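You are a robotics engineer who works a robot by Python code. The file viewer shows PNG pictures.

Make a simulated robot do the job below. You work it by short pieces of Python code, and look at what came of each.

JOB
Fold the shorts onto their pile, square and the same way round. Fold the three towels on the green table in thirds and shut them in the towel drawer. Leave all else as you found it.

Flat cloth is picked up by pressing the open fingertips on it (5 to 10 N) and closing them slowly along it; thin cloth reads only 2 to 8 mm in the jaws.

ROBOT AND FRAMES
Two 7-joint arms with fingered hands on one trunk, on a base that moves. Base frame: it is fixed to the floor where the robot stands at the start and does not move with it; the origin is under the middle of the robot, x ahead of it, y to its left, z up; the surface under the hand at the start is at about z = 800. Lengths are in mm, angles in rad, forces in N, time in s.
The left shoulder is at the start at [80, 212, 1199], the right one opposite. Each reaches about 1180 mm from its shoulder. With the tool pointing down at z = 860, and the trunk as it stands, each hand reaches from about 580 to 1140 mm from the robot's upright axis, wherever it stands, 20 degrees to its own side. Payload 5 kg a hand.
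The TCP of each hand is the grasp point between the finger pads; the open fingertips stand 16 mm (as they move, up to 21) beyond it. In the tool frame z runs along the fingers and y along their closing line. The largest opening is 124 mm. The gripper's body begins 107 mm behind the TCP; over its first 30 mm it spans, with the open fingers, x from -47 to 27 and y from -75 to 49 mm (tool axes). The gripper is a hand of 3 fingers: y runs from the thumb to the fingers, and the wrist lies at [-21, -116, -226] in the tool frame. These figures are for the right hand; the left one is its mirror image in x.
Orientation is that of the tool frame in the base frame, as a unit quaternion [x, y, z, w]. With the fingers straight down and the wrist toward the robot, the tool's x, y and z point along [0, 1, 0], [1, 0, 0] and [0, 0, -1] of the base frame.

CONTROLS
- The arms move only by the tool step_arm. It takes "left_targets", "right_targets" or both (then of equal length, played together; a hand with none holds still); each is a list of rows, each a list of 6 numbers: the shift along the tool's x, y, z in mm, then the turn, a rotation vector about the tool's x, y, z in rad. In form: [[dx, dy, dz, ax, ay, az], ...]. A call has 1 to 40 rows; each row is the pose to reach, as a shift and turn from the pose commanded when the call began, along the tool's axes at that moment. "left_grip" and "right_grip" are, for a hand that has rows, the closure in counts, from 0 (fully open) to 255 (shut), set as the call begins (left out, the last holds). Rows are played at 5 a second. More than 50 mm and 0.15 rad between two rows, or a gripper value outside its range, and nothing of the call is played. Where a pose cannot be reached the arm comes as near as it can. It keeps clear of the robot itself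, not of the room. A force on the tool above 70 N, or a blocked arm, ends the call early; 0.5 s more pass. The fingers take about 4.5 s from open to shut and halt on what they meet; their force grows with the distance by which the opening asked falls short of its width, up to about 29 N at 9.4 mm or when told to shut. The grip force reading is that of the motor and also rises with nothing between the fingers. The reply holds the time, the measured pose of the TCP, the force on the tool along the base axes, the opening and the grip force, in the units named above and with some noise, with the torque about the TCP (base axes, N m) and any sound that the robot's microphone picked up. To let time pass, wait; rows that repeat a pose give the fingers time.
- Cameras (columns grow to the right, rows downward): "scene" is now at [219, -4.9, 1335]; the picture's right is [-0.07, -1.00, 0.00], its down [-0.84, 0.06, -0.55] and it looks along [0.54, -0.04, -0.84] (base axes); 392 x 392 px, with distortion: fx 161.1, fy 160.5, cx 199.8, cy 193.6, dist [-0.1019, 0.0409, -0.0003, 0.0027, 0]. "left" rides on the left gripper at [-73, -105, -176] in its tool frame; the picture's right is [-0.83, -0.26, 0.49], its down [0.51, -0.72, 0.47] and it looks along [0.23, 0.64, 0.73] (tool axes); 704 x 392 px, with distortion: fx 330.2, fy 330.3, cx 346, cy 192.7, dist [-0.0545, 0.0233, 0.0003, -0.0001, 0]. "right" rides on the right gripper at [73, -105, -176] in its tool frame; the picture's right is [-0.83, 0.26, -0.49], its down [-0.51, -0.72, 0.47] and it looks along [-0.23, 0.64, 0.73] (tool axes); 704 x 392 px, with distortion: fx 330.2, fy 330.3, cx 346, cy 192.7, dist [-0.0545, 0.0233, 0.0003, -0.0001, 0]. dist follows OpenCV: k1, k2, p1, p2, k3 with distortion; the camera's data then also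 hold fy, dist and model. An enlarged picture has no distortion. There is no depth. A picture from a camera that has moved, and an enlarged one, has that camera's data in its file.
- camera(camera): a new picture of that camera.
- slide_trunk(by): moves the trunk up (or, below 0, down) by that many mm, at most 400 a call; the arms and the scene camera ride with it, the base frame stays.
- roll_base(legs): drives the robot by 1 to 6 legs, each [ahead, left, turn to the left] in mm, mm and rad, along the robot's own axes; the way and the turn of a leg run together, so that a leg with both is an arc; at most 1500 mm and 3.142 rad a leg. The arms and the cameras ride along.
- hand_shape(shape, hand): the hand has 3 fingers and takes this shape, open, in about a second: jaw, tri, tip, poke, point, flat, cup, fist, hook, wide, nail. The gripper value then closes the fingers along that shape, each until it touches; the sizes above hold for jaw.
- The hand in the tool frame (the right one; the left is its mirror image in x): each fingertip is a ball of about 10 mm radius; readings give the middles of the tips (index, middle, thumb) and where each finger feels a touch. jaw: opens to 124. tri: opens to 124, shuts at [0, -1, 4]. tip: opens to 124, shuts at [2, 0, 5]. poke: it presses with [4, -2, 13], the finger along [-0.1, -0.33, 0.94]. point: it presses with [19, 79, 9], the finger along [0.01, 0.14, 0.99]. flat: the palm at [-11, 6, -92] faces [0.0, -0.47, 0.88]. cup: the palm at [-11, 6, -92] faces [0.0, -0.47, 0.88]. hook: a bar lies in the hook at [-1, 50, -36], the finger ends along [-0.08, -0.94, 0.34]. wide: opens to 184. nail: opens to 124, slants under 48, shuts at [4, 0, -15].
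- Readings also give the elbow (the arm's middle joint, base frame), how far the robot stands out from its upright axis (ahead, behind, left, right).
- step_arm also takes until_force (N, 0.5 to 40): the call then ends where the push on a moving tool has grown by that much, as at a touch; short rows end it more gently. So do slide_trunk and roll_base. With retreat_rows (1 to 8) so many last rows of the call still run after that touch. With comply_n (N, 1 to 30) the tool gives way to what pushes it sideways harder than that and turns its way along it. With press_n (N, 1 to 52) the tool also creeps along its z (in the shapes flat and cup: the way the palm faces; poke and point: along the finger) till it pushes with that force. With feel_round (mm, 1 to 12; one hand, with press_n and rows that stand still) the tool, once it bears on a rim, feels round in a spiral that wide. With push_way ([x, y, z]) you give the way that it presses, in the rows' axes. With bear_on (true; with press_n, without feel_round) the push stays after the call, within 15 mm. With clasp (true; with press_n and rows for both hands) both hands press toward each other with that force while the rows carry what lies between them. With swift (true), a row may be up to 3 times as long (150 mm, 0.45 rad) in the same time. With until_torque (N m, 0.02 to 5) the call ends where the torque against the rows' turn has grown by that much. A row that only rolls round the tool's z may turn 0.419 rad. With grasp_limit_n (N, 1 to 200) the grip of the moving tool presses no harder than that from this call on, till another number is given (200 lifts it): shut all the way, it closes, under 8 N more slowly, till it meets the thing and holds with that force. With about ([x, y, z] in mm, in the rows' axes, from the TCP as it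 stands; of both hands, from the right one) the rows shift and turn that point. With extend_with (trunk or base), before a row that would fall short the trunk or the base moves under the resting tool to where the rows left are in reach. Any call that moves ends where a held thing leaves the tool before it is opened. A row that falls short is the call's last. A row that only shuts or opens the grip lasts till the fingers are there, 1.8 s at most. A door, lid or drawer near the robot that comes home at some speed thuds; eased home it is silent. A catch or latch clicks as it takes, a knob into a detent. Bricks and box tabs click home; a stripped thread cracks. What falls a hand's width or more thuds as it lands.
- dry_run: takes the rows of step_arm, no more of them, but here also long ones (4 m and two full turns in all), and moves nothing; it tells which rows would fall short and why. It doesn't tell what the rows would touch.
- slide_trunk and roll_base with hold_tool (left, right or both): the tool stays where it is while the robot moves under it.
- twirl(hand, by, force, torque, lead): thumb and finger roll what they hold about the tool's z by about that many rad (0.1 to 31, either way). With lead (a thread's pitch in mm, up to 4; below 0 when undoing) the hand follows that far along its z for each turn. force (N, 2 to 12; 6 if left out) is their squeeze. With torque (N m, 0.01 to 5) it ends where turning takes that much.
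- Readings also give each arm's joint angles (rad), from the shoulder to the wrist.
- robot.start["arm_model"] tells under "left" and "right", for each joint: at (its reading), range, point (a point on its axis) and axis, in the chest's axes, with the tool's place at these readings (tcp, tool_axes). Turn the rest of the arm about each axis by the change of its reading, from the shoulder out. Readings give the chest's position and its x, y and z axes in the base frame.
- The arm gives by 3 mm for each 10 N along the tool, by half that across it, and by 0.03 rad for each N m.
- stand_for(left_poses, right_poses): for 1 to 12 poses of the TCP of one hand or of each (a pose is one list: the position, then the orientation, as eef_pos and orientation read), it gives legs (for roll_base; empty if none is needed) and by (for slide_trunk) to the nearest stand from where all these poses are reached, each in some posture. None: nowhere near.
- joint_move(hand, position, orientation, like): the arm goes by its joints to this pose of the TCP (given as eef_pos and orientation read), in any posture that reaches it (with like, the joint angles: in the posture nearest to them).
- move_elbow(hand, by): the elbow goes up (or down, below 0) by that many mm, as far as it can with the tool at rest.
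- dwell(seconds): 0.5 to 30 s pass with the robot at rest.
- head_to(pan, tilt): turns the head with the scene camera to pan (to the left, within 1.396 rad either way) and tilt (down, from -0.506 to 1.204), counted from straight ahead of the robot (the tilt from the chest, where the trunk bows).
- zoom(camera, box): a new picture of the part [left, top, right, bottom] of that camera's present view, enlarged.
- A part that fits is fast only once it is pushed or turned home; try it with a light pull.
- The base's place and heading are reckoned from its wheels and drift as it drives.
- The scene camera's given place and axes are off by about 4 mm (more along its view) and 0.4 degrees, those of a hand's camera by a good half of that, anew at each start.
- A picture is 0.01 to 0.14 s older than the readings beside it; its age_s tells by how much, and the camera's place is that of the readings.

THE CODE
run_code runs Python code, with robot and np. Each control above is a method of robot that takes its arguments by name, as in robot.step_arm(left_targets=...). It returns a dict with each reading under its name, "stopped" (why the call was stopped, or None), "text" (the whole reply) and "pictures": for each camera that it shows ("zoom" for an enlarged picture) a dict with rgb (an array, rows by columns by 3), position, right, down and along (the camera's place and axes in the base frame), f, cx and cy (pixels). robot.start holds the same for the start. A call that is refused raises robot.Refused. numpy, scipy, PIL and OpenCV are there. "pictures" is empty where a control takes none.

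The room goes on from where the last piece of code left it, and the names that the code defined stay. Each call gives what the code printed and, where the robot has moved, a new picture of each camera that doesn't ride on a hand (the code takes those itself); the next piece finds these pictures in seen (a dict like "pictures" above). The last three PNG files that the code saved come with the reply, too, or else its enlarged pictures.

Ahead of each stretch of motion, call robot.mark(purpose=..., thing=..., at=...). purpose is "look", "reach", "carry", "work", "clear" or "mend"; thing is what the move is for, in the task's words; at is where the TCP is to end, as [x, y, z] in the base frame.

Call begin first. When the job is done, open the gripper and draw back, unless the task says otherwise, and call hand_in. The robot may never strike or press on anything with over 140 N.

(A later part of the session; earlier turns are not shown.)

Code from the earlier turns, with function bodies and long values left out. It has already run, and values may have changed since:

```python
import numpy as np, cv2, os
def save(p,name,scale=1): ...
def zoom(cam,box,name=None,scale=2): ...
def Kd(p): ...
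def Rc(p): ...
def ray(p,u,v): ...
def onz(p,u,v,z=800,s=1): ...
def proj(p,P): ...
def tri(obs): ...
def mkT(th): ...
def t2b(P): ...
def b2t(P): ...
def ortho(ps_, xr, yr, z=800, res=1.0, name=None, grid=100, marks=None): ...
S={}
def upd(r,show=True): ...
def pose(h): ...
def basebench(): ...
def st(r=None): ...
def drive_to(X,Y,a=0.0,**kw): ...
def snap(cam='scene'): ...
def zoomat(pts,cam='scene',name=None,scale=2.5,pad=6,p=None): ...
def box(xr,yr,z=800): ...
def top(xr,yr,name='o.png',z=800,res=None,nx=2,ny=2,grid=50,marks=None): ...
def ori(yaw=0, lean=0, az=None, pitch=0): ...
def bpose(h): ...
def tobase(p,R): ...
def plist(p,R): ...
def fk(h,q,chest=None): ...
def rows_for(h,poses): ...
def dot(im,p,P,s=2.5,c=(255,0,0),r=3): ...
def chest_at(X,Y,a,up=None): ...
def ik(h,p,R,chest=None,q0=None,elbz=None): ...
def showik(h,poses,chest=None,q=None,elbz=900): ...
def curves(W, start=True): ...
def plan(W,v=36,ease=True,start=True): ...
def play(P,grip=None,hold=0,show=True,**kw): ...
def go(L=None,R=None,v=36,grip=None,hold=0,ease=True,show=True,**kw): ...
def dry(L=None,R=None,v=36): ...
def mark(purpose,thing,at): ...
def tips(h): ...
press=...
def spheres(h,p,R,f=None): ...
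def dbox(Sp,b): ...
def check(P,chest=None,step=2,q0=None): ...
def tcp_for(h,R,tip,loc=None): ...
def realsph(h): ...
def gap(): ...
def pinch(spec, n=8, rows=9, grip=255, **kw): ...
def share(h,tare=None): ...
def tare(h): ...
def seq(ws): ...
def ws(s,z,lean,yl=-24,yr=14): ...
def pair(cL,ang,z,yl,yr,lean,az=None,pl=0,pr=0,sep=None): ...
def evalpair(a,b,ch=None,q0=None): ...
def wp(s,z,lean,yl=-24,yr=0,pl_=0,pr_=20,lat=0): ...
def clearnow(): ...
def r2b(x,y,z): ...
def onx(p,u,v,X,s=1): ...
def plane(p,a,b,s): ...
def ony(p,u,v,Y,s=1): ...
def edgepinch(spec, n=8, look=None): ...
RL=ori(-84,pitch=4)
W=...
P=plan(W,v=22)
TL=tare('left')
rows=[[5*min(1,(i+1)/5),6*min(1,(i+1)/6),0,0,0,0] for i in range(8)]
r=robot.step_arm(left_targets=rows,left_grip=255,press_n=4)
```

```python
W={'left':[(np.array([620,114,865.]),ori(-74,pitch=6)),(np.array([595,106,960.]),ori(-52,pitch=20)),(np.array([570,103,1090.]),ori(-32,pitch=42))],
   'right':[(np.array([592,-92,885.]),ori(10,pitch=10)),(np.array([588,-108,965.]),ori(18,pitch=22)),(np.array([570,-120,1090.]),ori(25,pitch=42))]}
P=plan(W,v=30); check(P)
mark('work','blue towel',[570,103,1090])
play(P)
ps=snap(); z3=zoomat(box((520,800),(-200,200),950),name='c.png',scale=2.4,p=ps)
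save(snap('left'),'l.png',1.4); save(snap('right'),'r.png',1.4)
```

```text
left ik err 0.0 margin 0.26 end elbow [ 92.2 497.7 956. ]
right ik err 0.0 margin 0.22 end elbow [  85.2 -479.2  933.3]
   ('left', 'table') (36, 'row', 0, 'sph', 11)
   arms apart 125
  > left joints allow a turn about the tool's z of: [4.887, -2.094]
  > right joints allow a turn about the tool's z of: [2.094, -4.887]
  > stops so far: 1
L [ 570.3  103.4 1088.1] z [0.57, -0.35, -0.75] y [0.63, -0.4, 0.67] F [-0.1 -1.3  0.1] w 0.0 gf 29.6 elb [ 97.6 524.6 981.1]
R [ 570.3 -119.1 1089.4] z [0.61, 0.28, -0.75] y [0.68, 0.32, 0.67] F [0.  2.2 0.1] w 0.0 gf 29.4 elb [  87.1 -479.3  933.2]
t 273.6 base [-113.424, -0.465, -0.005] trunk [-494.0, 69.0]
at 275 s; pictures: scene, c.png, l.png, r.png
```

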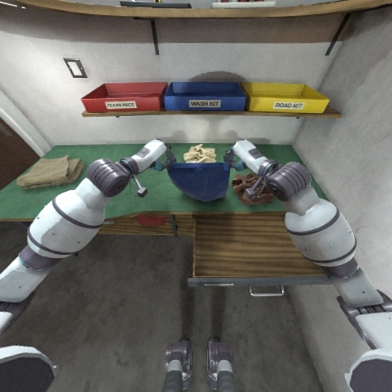

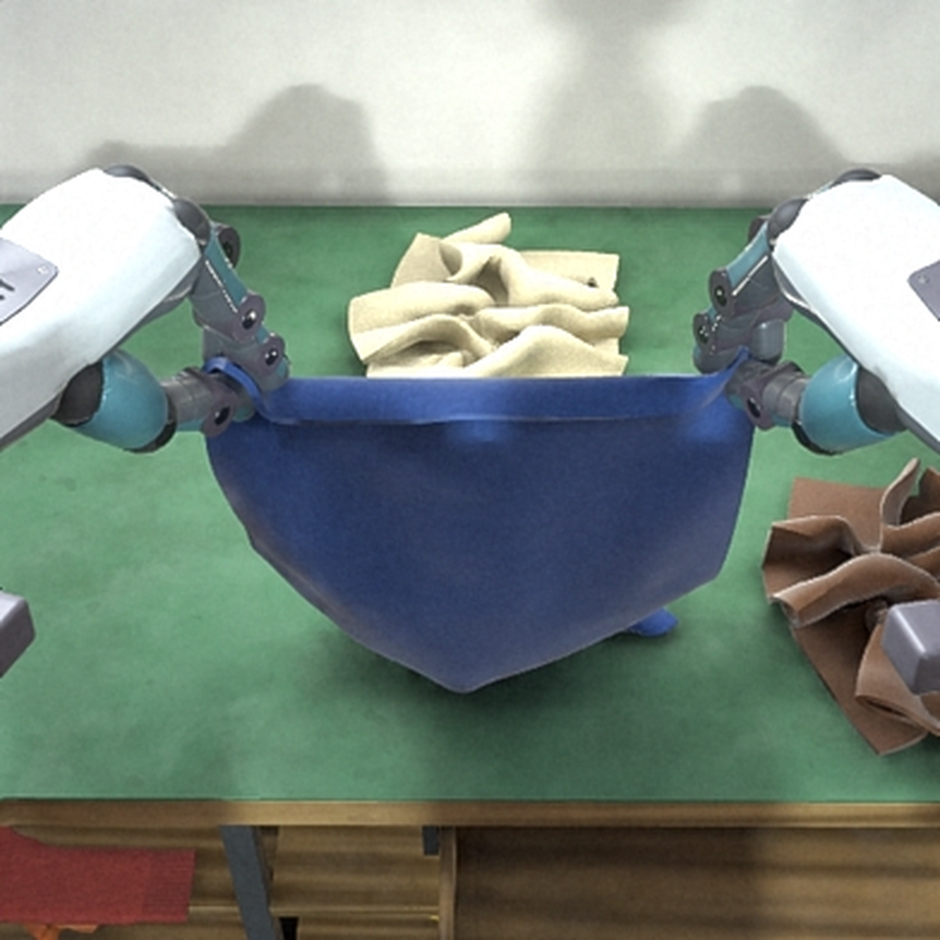

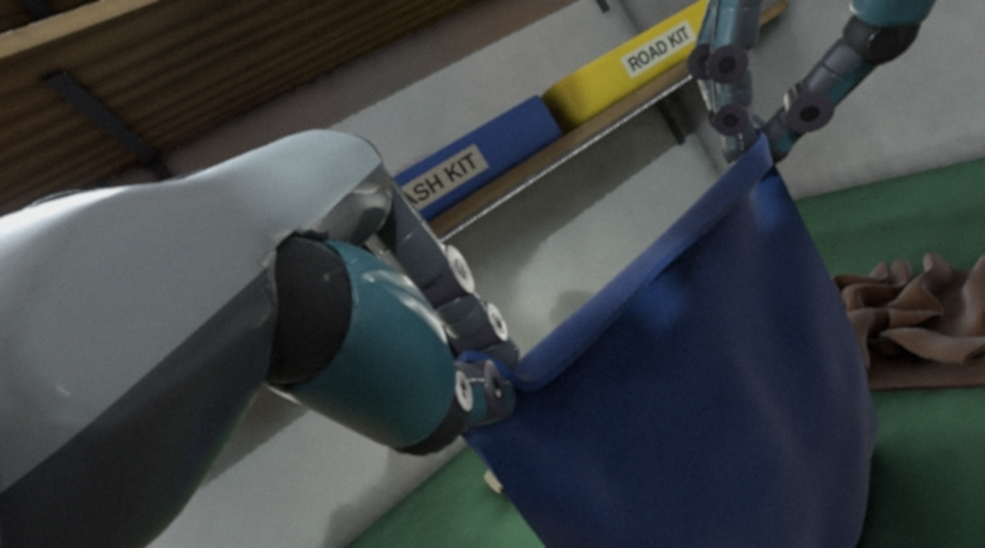

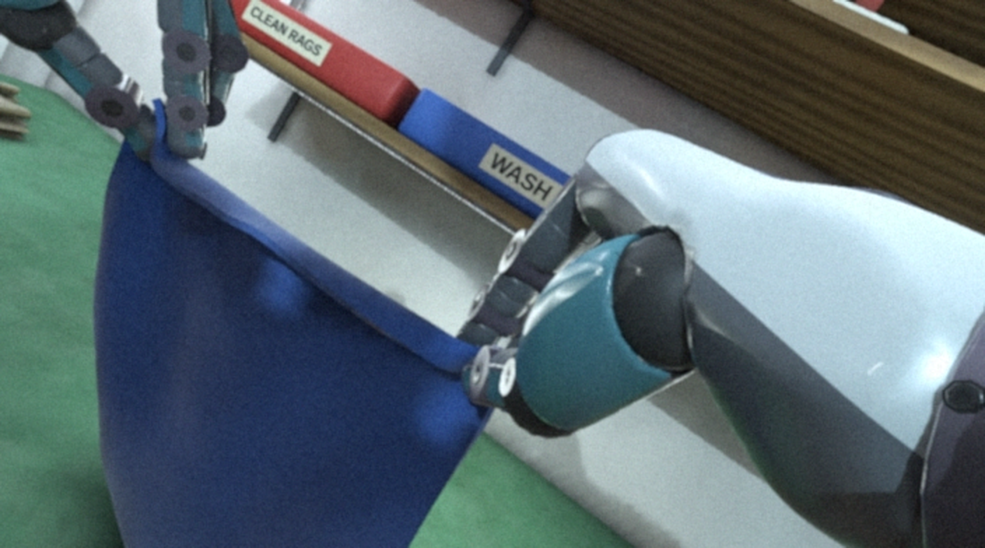

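```python
for zt,xt,pt,yw in [(1310,520,70,18),(1310,520,80,18),(1310,520,60,22),(1310,560,70,18)]:
    W={'left':[(np.array([(570+xt)/2,103,1200.]),ori(-25,pitch=(42+pt)/2)),(np.array([xt,103,zt*1.]),ori(-yw,pitch=pt))],
       'right':[(np.array([(570+xt)/2,-119,1200.]),ori(22,pitch=(42+pt)/2)),(np.array([xt,-119,zt*1.]),ori(yw,pitch=pt))]}
    P=plan(W,v=34); print(zt,xt,pt,yw); check(P)
print(S['left_joints'] if 'left_joints' in S else [k for k in S])
```

```text
1310 520 70 18
left ik err 6.8 margin 0.00 end elbow [138.8 410.9 918.3]
right ik err 5.2 margin 0.00 end elbow [ 131.7 -408.1  910.7]
   arms apart 164
1310 520 80 18
left ik err 0.1 margin 0.02 end elbow [ 92.5 358.8 876. ]
right ik err 0.1 margin 0.02 end elbow [  87.3 -363.4  874.1]
   arms apart 158
1310 520 60 22
left ik err 1.9 margin 0.00 end elbow [175.2 467.8 976.9]
right ik err 0.1 margin 0.00 end elbow [ 169.2 -453.3  958.3]
   arms apart 170
1310 560 70 18
left ik err 0.1 margin 0.08 end elbow [155.7 401.2 922.3]
right ik err 0.1 margin 0.08 end elbow [ 149.6 -397.   914.6]
   arms apart 164
['stopped', 't', 'left_eef_pos', 'left_orientation', 'left_wrist_force', 'left_torque', 'left_gripper_width', 'left_gripper_force', 'left_shape', 'left_fingertips', 'left_joint angles', 'left_elbow', 'right_eef_pos', 'right_orientation', 'right_wrist_force', 'right_torque', 'right_gripper_width', 'right_gripper_force', 'right_shape', 'right_fingertips', 'right_joint angles', 'right_elbow', 'trunk travel left (down, up)', 'robot x, y, heading', 'stands out', 'chest position', 'chest axes', 'head pan, tilt', "left joints allow a turn about the tool's z of", "right joints allow a turn about the tool's z of", 'stopped in row 4 (right hand)', 'left_mean force', 'left_touch', 'right_mean force', 'stopped in row 3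 (left hand)', 'right_touch', 'stopped in row 2 (right hand)', 'stopped in row 2 (left hand)', 'stops so far', 'stopped in leg 1', 'stopped in row 17 (right hand)', 'stopped in row 6 (left hand)']
at 275 s; pictures: none, as the robot has not moved
```

```python
zt,xt,pt,yw=1310,595,72,18
W={'left':[(np.array([578,103,1200.]),ori(-25,pitch=(42+pt)/2)),(np.array([xt,102.5,zt*1.]),ori(-yw,pitch=pt))],
   'right':[(np.array([578,-119,1200.]),ori(22,pitch=(42+pt)/2)),(np.array([xt,-118.5,zt*1.]),ori(yw,pitch=pt))]}
P=plan(W,v=34); check(P)
mark('work','blue towel',[xt,102,zt])
play(P)
ps=snap(); z3=zoomat(np.array([[595,200,1330],[595,-200,1330],[595,200,760],[595,-200,760.]]),name='c.png',scale=2.4,p=ps)
save(snap('left'),'l.png',1.4); save(snap('right'),'r.png',1.4)
```

```text
left ik err 0.0 margin 0.16 end elbow [164.7 387.  920.6]
right ik err 0.0 margin 0.15 end elbow [ 159.3 -385.3  914.7]
   arms apart 162
  > left joints allow a turn about the tool's z of: [1.222, -2.269]
  > right joints allow a turn about the tool's z of: [2.269, -1.222]
  > stops so far: 1
L [ 594.5  101.9 1309.3] z [0.9, -0.3, -0.31] y [0.3, -0.1, 0.95] F [-0.4 -0.9 -0.5] w 0.0 gf 28.9 elb [164.1 389.2 922. ]
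R [ 595.  -119.4 1310.8] z [0.9, 0.3, -0.31] y [0.29, 0.09, 0.95] F [ 0.2  0.9 -0.4] w 0.0 gf 28.7 elb [ 159.  -383.7  914. ]
t 277.0 base [-113.466, -0.556, -0.005] trunk [-494.0, 69.0]
at 278 s; pictures: scene, c.png, l.png, r.png
```

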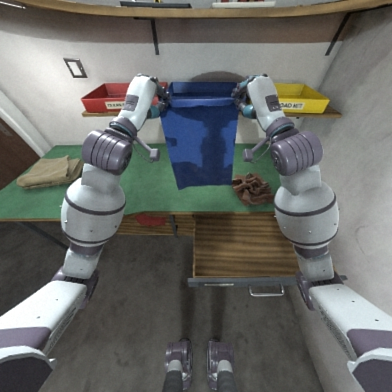

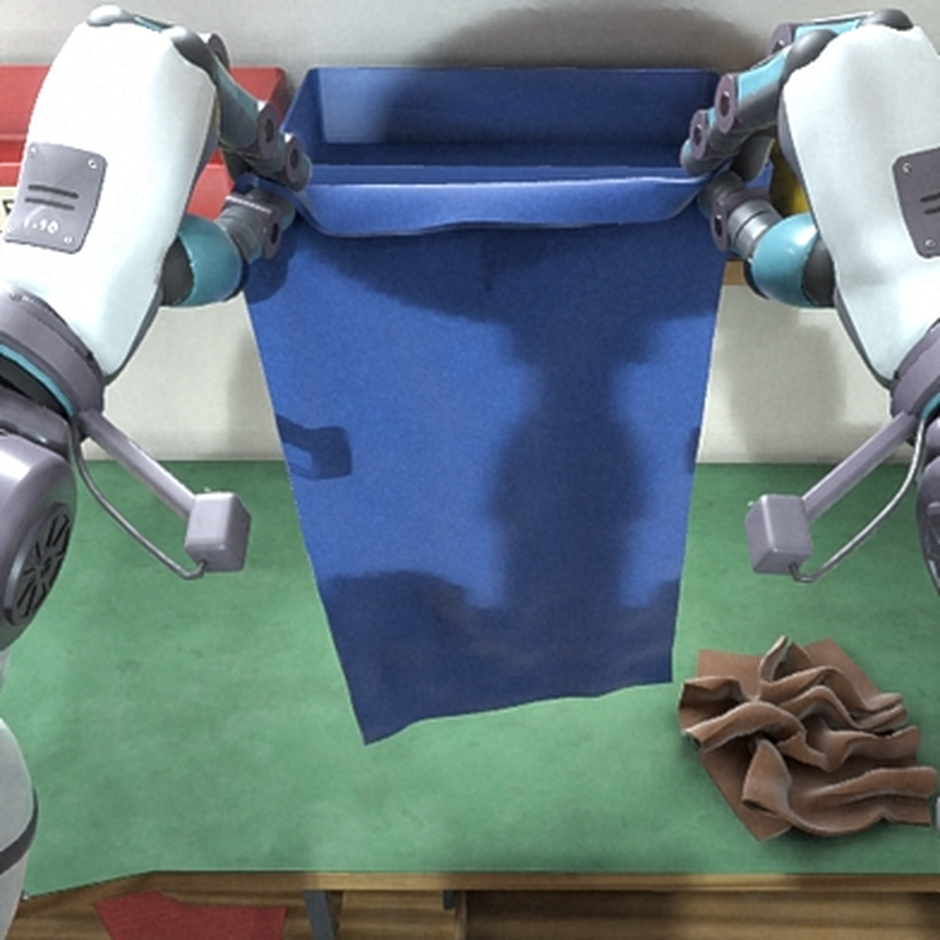

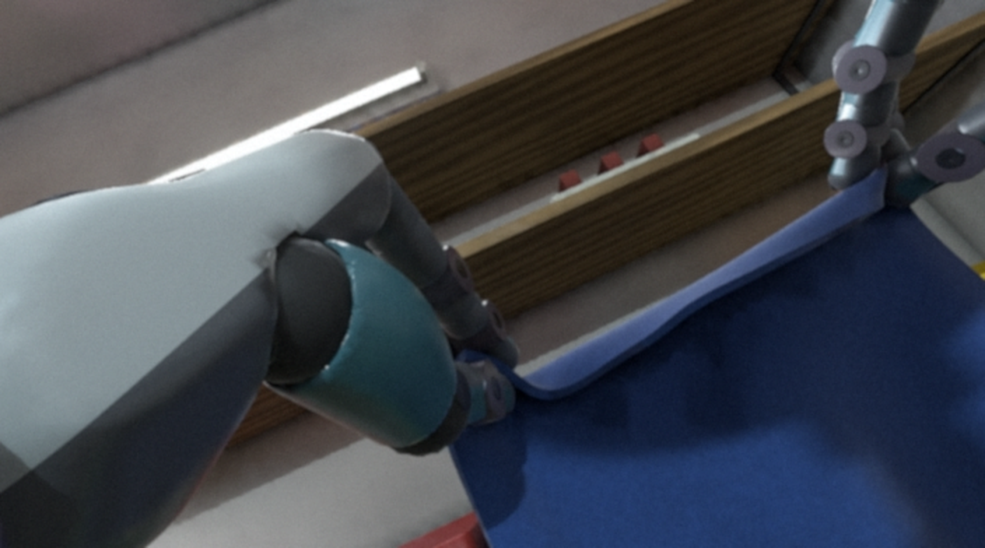

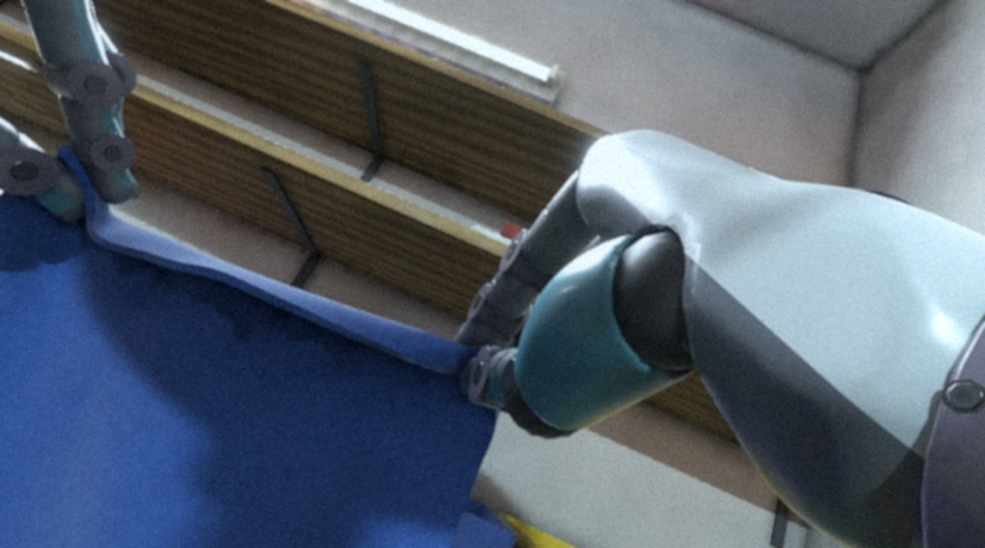

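```python
for nm,(u,v) in {'BL':(366,744),'BR':(672,682),'TL':(243,280),'TR':(722,280)}.items():
    for X in (560,600,640):
        o=b2t(z3['position']); rr=b2t(ray(z3,(u+.5)/2.4-.5,(v+.5)/2.4-.5)*1000)/1000
        print(nm,np.round(o+rr*(X-o[0])/rr[0]),end=' ')
    print()
ps=snap(); z4=zoomat(np.array([[595,200,1330],[595,-200,1330],[595,200,760],[595,-200,760.]]),name='c.png',scale=2.4,p=ps)
```

```text
BL [560.  86. 934.] BL [600.  94. 891.] BL [640. 101. 848.] 
BR [ 560. -135.  997.] BR [ 600. -145.  959.] BR [ 640. -156.  921.] 
TL [ 560.  114. 1269.] TL [ 600.  124. 1253.] TL [ 640.  133. 1237.] 
TR [ 560. -120. 1268.] TR [ 600. -130. 1252.] TR [ 640. -140. 1236.]
at 281 s; pictures: c.png
```

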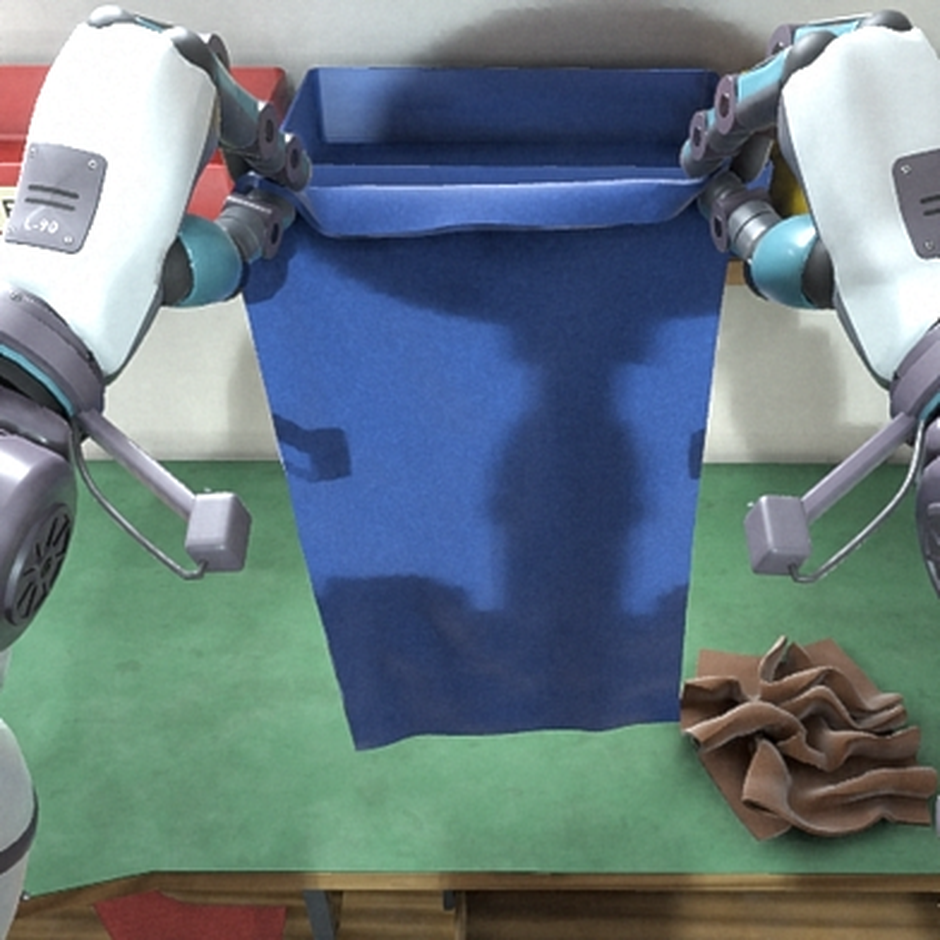

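```python
for nm,(u,v) in {'BL':(356,749),'BR':(682,720)}.items():
    print(nm,[np.round(onx(z4,u,v,X,2.4)).tolist() for X in (590,610,630)])
mark('work','blue towel',[507,102,1310])
drive_to(-200,0,0.0)
yl,yr=102.5,-118.5
def two(pts,yl,yr,yw=18):
    return {'left':[(np.array([x,yl,z],float),ori(-(w[0] if w else yw),pitch=p)) for x,z,p,*w in pts],'right':[(np.array([x,yr,z],float),ori((w[0] if w else yw),pitch=p)) for x,z,p,*w in pts]}
W=two([(512,1215,66),(545,1178,62),(640,1150,58),(720,1085,54),(790,1010,48),(840,950,40)],yl,yr)
P=plan(W,v=30); check(P)
ps=snap(); z4=zoomat(np.array([[510,200,1330],[510,-200,1330],[510,200,760],[510,-200,760.]]),name='c.png',scale=2.4,p=ps)
```

```text
BL [[590.0, 100.0, 896.0], [610.0, 104.0, 874.0], [630.0, 108.0, 853.0]]
BR [[590.0, -156.0, 928.0], [610.0, -162.0, 908.0], [630.0, -168.0, 887.0]]
leg [-86.5   0.3] 0.005
  > stops so far: 1
L [ 508.1  105.1 1308.8] z [0.9, -0.3, -0.31] y [0.3, -0.1, 0.95] F [ 0.  -1.1  0.4] w 0.0 gf 29.1 elb [ 74.7 390.2 921.8]
R [ 509.4 -116.  1309.3] z [0.9, 0.3, -0.31] y [0.3, 0.09, 0.95] F [-0.1  0.9 -0.1] w 0.0 gf 29.0 elb [  73.1 -381.9  914. ]
t 283.2 base [-198.165, -2.145, 0.004] trunk [-494.0, 70.0]
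left ik err 0.0 margin 0.17 end elbow [ 210.1  348.7 1016.3]
right ik err 0.0 margin 0.17 end elbow [ 206.6 -353.6 1011.3]
   arms apart 158
at 284 s; pictures: scene, c.png
```

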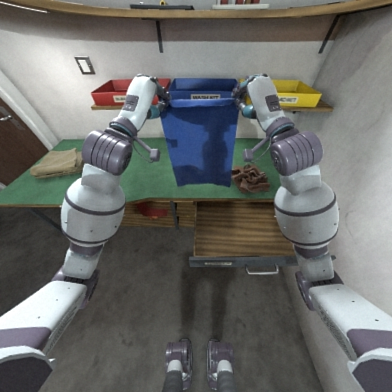

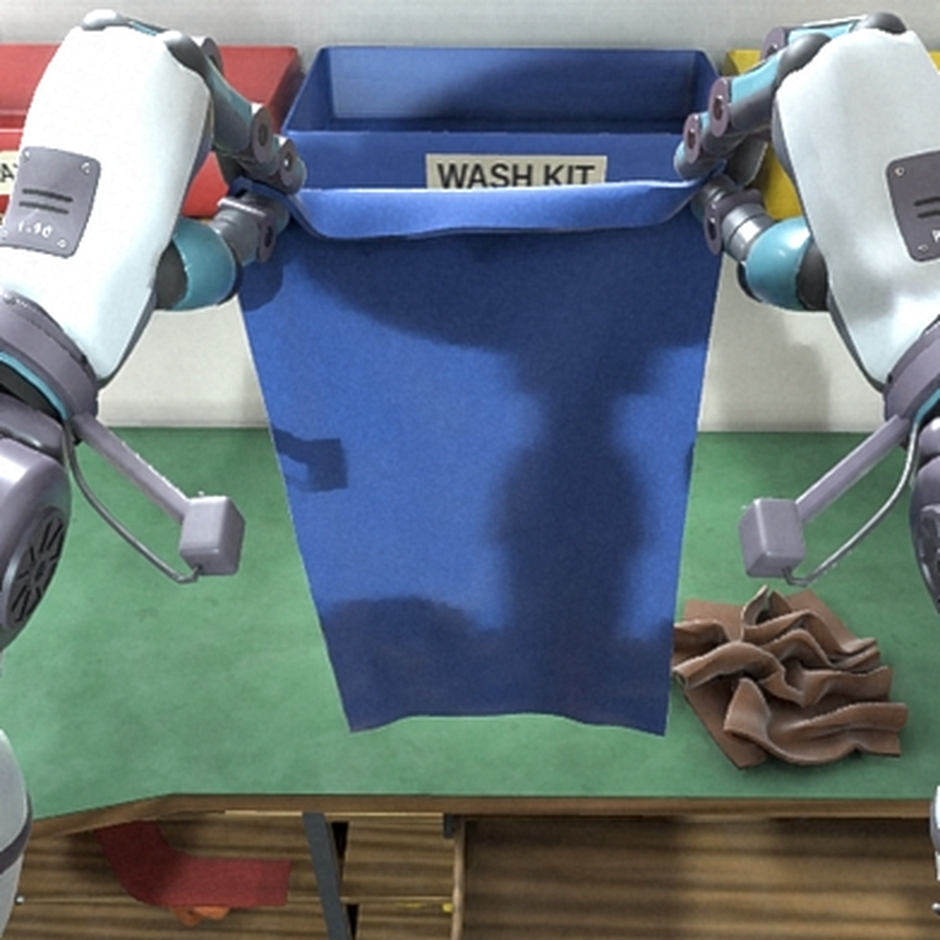

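```python
yl,yr=104.5,-116.5
W=two([(494,1240,68),(497,1172,64),(560,1162,61),(655,1128,57),(725,1068,52),(785,990,45)],yl,yr)
P=plan(W,v=26); check(P)
mark('work','blue towel',[785,104,990])
play(P)
T=top((420,900),(-260,260),'o.png',z=803,nx=2,ny=2)
save(snap('left'),'l.png',1.4); save(snap('right'),'r.png',1.4)
```

```text
left ik err 0.0 margin 0.15 end elbow [163.  368.3 975.3]
right ik err 0.0 margin 0.15 end elbow [ 159.7 -368.5  969.4]
   arms apart 161
  > left joints allow a turn about the tool's z of: [0.349, -3.84]
  > right joints allow a turn about the tool's z of: [3.84, -0.349]
  > stops so far: 1
L [783.4 103.9 991.4] z [0.67, -0.22, -0.71] y [0.67, -0.22, 0.71] F [-0.5 -1.9  0.6] w 0.0 gf 29.0 elb [161.1 367.3 975. ]
R [ 783.9 -115.6  990.6] z [0.67, 0.22, -0.71] y [0.67, 0.22, 0.71] F [-0.4  2.5  0.1] w 0.0 gf 29.1 elb [ 158.1 -366.6  968.9]
t 288.7 base [-198.347, -2.062, 0.004] trunk [-494.0, 70.0]
at 289 s; pictures: scene, o.png, l.png, r.png
```

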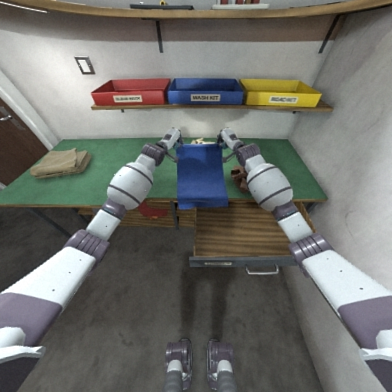

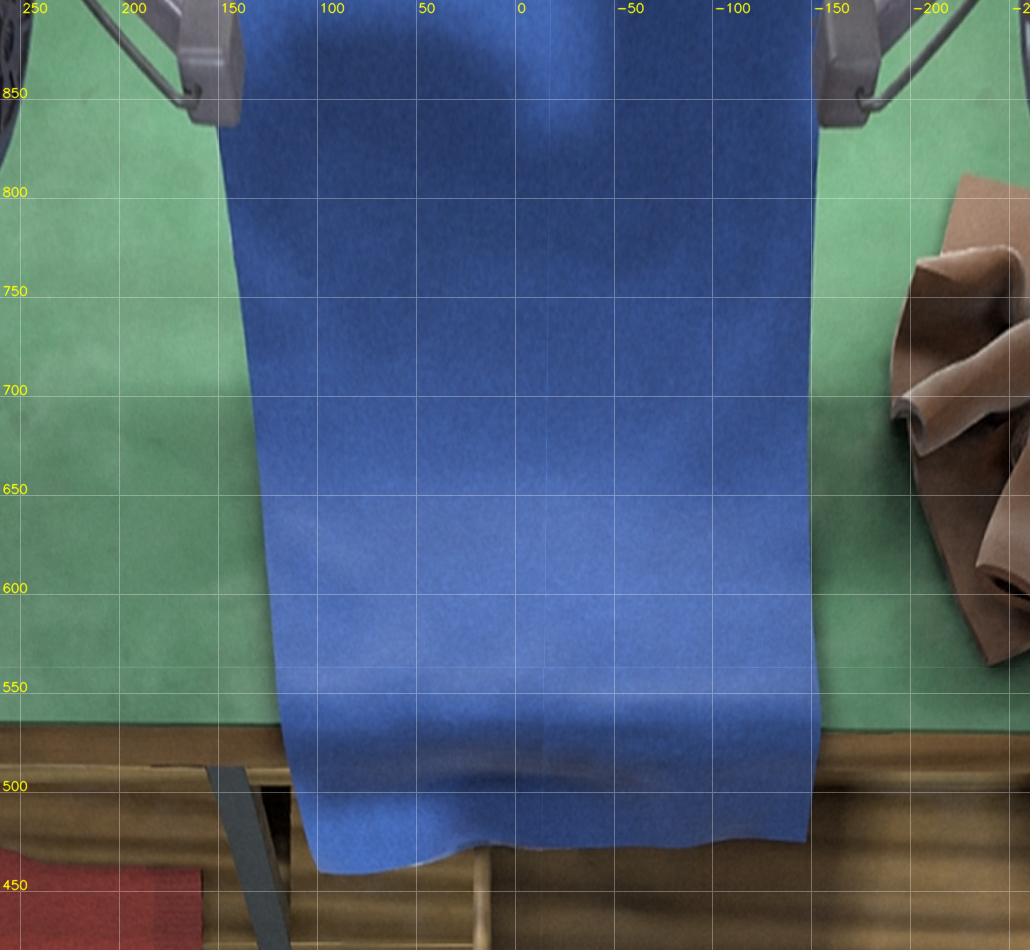

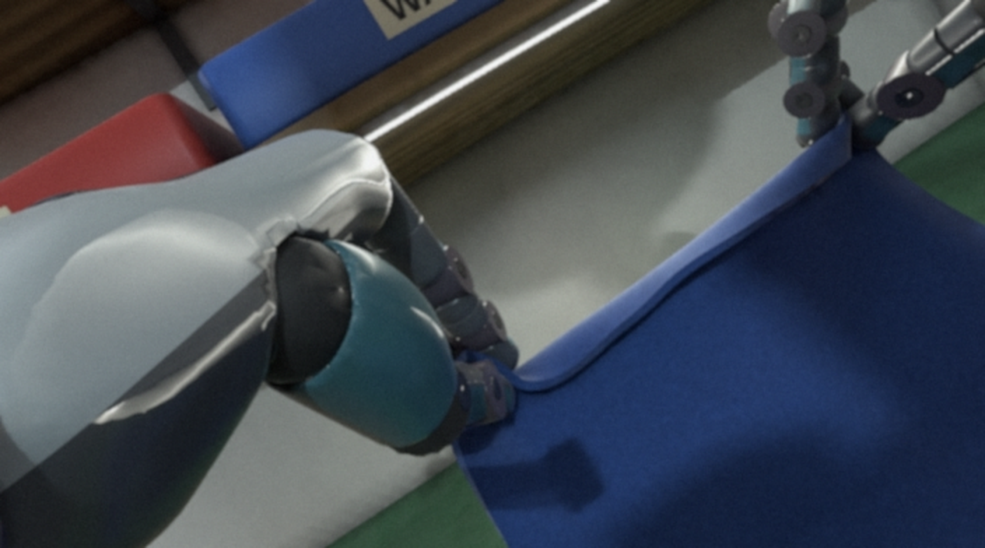

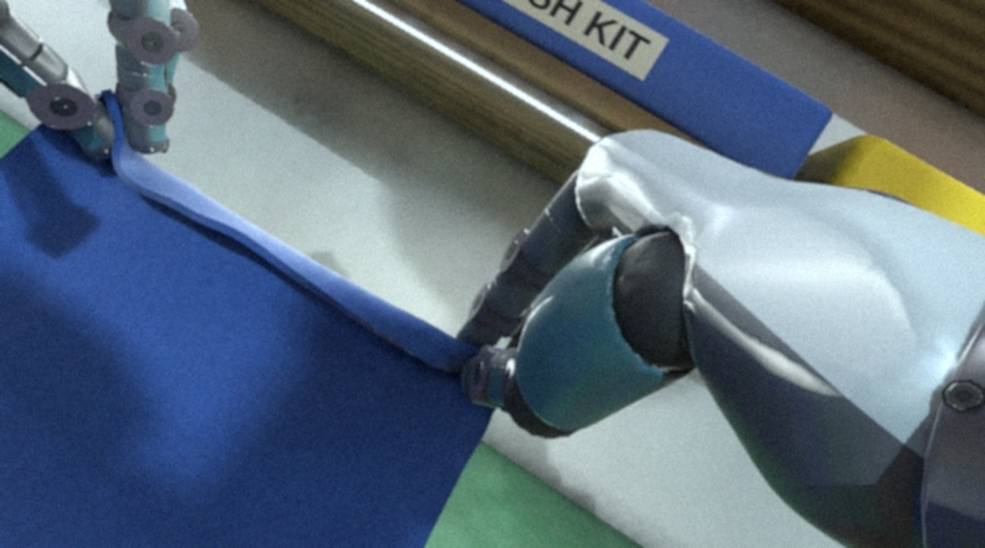

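```python
W=two([(830,940,43),(872,902,42)],yl,yr)
P=plan(W,v=24); check(P)
mark('work','blue towel',[872,104,902])
play(P)
T=top((420,950),(-260,260),'o.png',z=803,nx=2,ny=2)
pl=snap('left'); pr=snap('right'); save(pl,'l.png',1.4); save(pr,'r.png',1.4)
```

```text
left ik err 0.0 margin 0.70 end elbow [ 231.7  326.5 1036.9]
right ik err 0.0 margin 0.70 end elbow [ 229.8 -333.4 1034.1]
   arms apart 159
  > left joints allow a turn about the tool's z of: [0.0, -2.269]
  > right joints allow a turn about the tool's z of: [2.269, 0.0]
  > stops so far: 1
L [872.2 104.6 901. ] z [0.64, -0.21, -0.74] y [0.71, -0.23, 0.67] F [-0.7 -2.8  0.6] w 0.0 gf 28.8 elb [ 230.3  324.9 1034.2]
R [ 871.9 -115.4  902.5] z [0.64, 0.21, -0.74] y [0.7, 0.23, 0.67] F [-0.4  3.5  0.2] w 0.0 gf 28.3 elb [ 230.1 -333.7 1035. ]
t 291.2 base [-198.347, -2.062, 0.004] trunk [-494.0, 70.0]
at 292 s; pictures: scene, o.png, l.png, r.png
```

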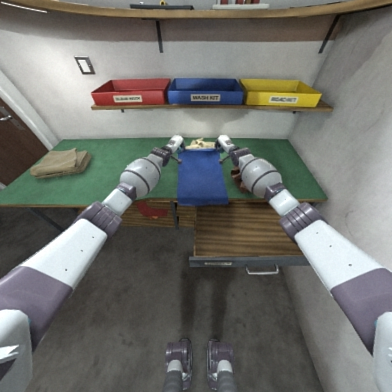

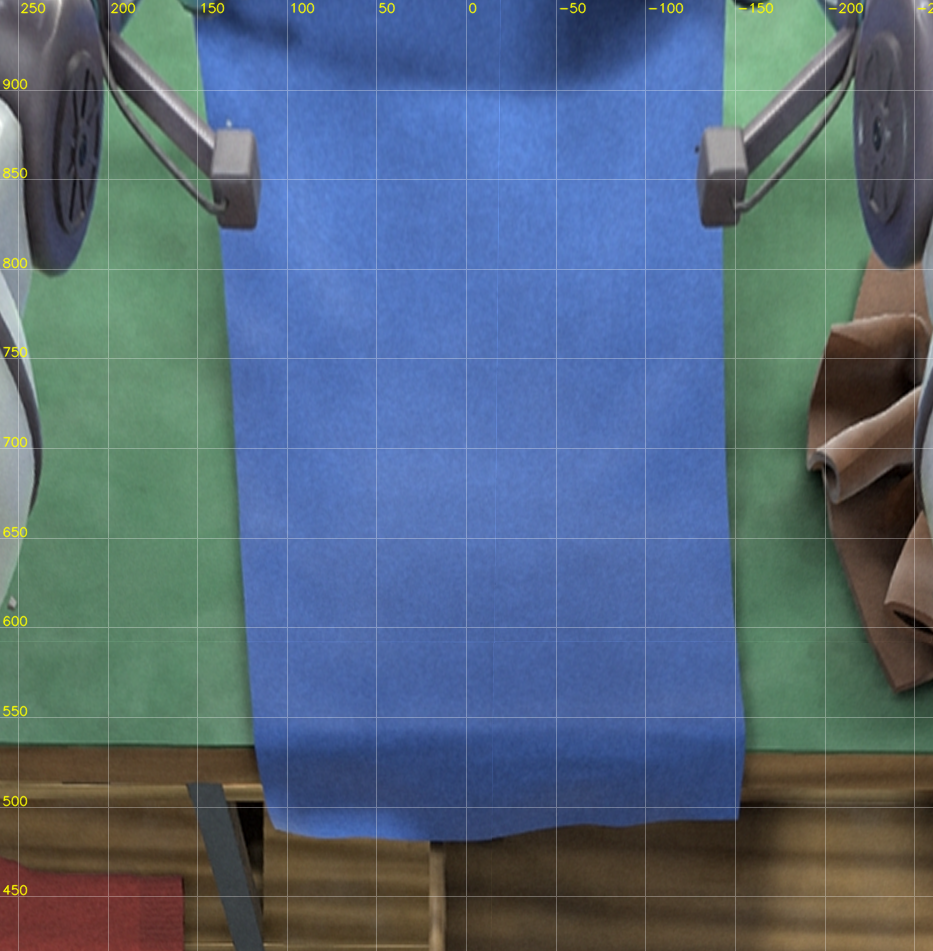

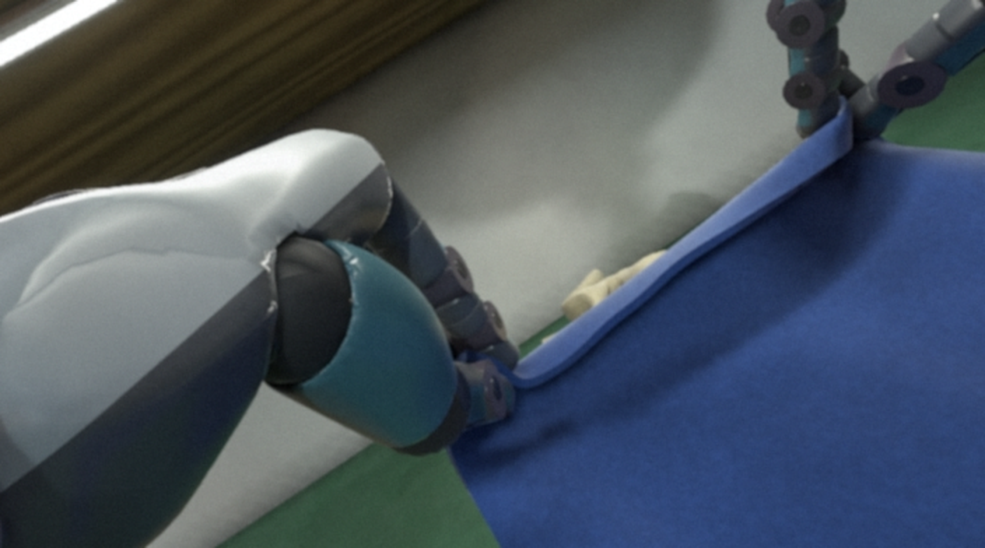

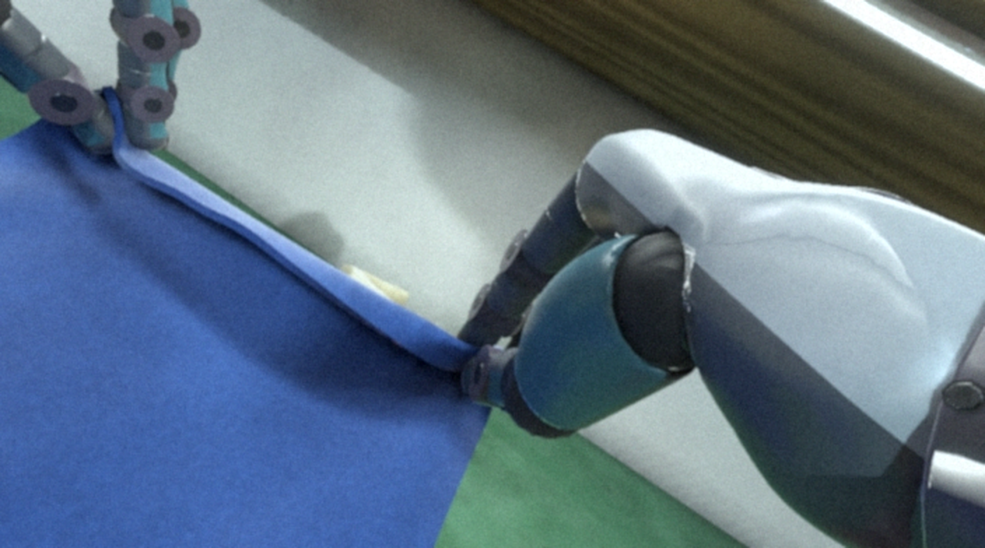

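```python
def two2(pts):
    # (x, yc, z, pitch, half, skew_deg, yaw)
    W={'left':[],'right':[]}
    for x,yc,z,p,hf,sk,yw in pts:
        a=np.radians(sk); d=np.array([-np.sin(a),np.cos(a),0])*hf; c=np.array([x,yc,z],float)
        W['left'].append((c+d,ori(sk-yw,pitch=p))); W['right'].append((c-d,ori(sk+yw,pitch=p)))
    return W
W=two2([(832,-7,888,42,109,0.5,18),(765,-11,884,42,109,1.5,18),(705,-15,868,42,109,2,18),(676,-17,846,42,109,2.5,18)])
P=plan(W,v=24); check(P)
mark('work','blue towel',[672,92,846])
play(P)
T=top((440,900),(-230,230),'o.png',z=806,nx=2,ny=2)
pl=snap('left'); pr=snap('right'); save(pl,'l.png',1.6); save(pr,'r.png',1.6)
```

```text
left ik err 0.0 margin 0.69 end elbow [ 37.2 330.2 880. ]
right ik err 0.0 margin 0.71 end elbow [  55.5 -392.5  909.2]
   ('left', 'table') (20, 'row', 10, 'sph', 11)
   ('right', 'table') (20, 'row', 10, 'sph', 11)
   arms apart 156
  > left joints allow a turn about the tool's z of: [5.236, -3.491]
  > right joints allow a turn about the tool's z of: [3.84, -5.236]
  > stops so far: 1
L [671.4  92.2 847.2] z [0.65, -0.18, -0.74] y [0.71, -0.2, 0.67] F [-0.4 -1.   0.5] w 0.0 gf 29.1 elb [ 37.8 333.3 882.1]
R [ 681.2 -126.6  846.6] z [0.63, 0.23, -0.74] y [0.7, 0.26, 0.67] F [0.3 1.8 0.4] w 0.0 gf 28.9 elb [  54.7 -390.9  907.9]
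t 295.0 base [-198.347, -2.062, 0.004] trunk [-494.0, 70.0]
at 295 s; pictures: scene, o.png, l.png, r.png
```

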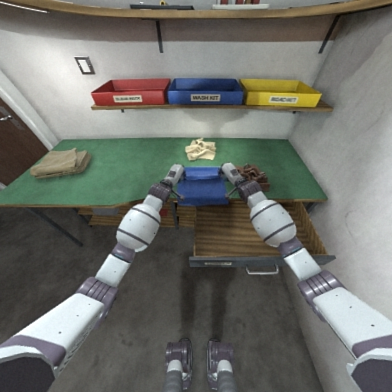

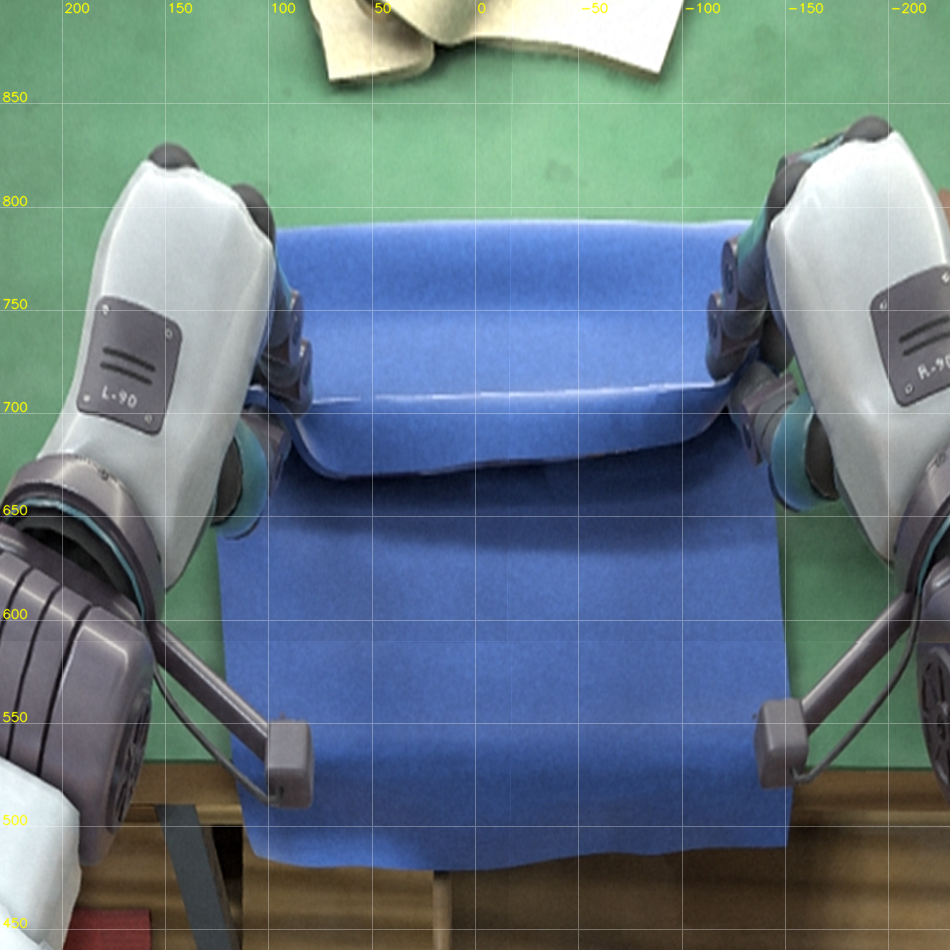

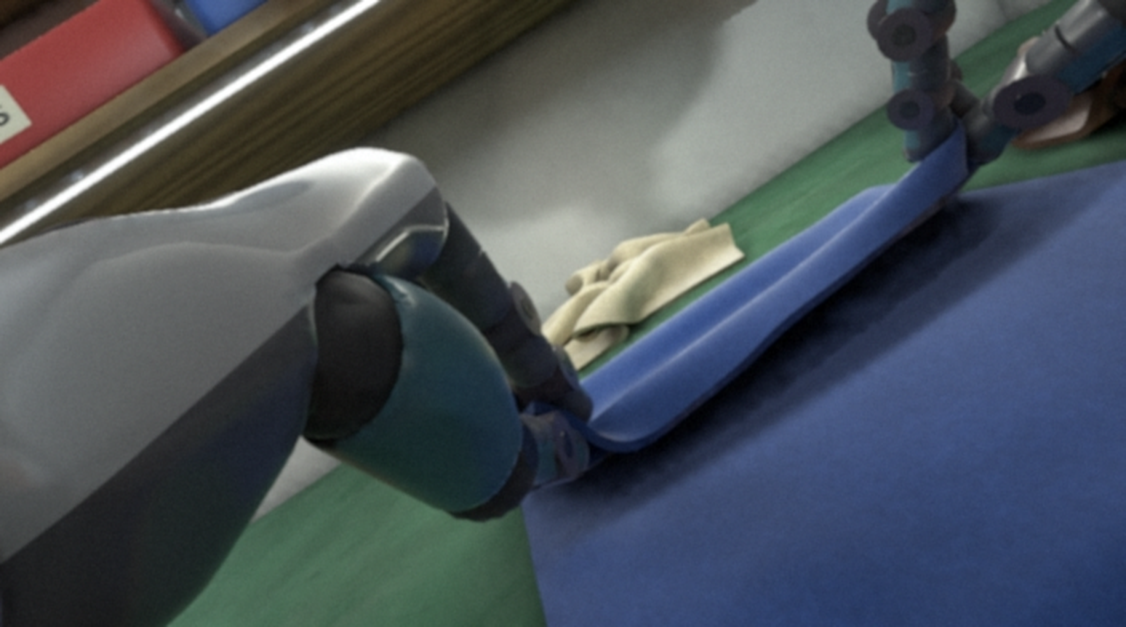

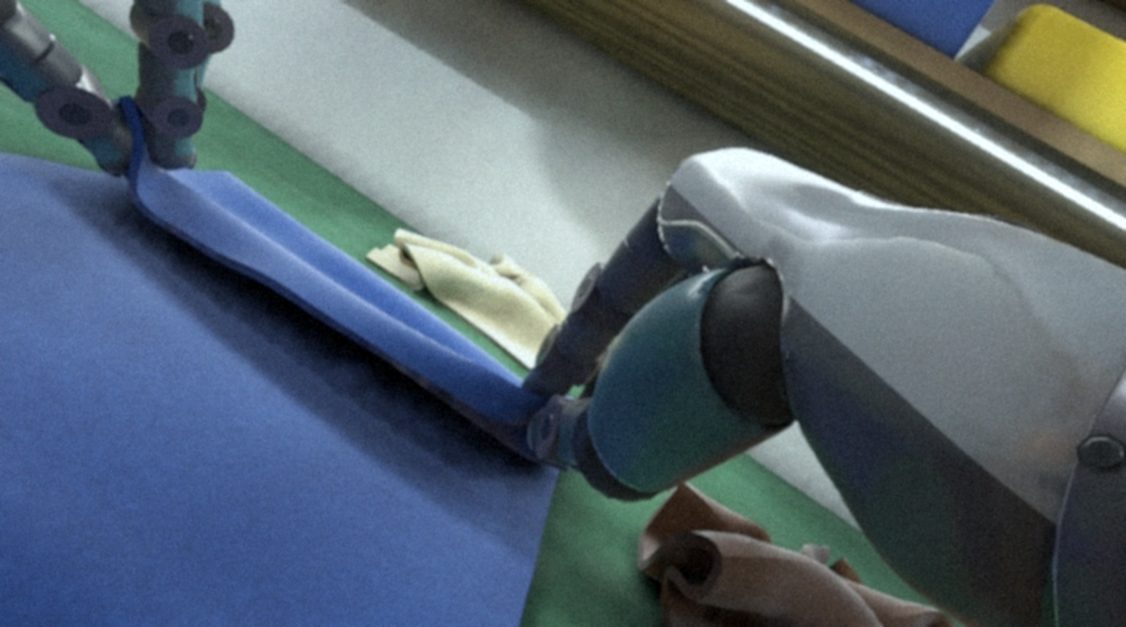

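```python
W=two2([(668,-17,836,44,110,2.5,18)])
go(W['left'],W['right'],v=12,show=False)
def release(hands,grip=195,dy=11,back=(0,0,-40),rows=5,hold=0):
    P={}
    for h in hands:
        p,R=bpose(h); P[h]=[(p+R.apply([0,dy*min(1,(i+1)/(rows-1)),0]),R) for i in range(rows)]
    return play(P,grip=grip,show=False)
mark('clear','blue towel',[560,98,880])
release(['left','right'],grip=200,dy=9,rows=4)
W=two2([(645,-17,866,44,112,2.5,18),(590,-18,885,44,114,2.5,16),(520,-20,880,45,115,2,14)])
go(W['left'],W['right'],v=30)
T=top((440,900),(-230,230),'o.png',z=806,nx=2,ny=2)
pl=snap('left'); pr=snap('right'); save(pl,'l.png',1.6); save(pr,'r.png',1.6)
```

```text
> left joints allow a turn about the tool's z of: [1.745, -3.142]
  > right joints allow a turn about the tool's z of: [3.142, -1.745]
  > stops so far: 1
L [516.2  95.2 880.2] z [0.69, -0.14, -0.71] y [0.7, -0.14, 0.7] F [0.4 0.2 0.6] w 27.6 gf 0.0 elb [-115.4  313.2  839. ]
R [ 524.9 -135.7  880.6] z [0.68, 0.2, -0.71] y [0.68, 0.2, 0.71] F [-0.1  0.8  0.4] w 29.1 gf 0.1 elb [-103.  -379.6  857.9]
t 299.0 base [-198.298, -2.194, 0.004] trunk [-494.0, 70.0]
at 299 s; pictures: scene, o.png, l.png, r.png
```

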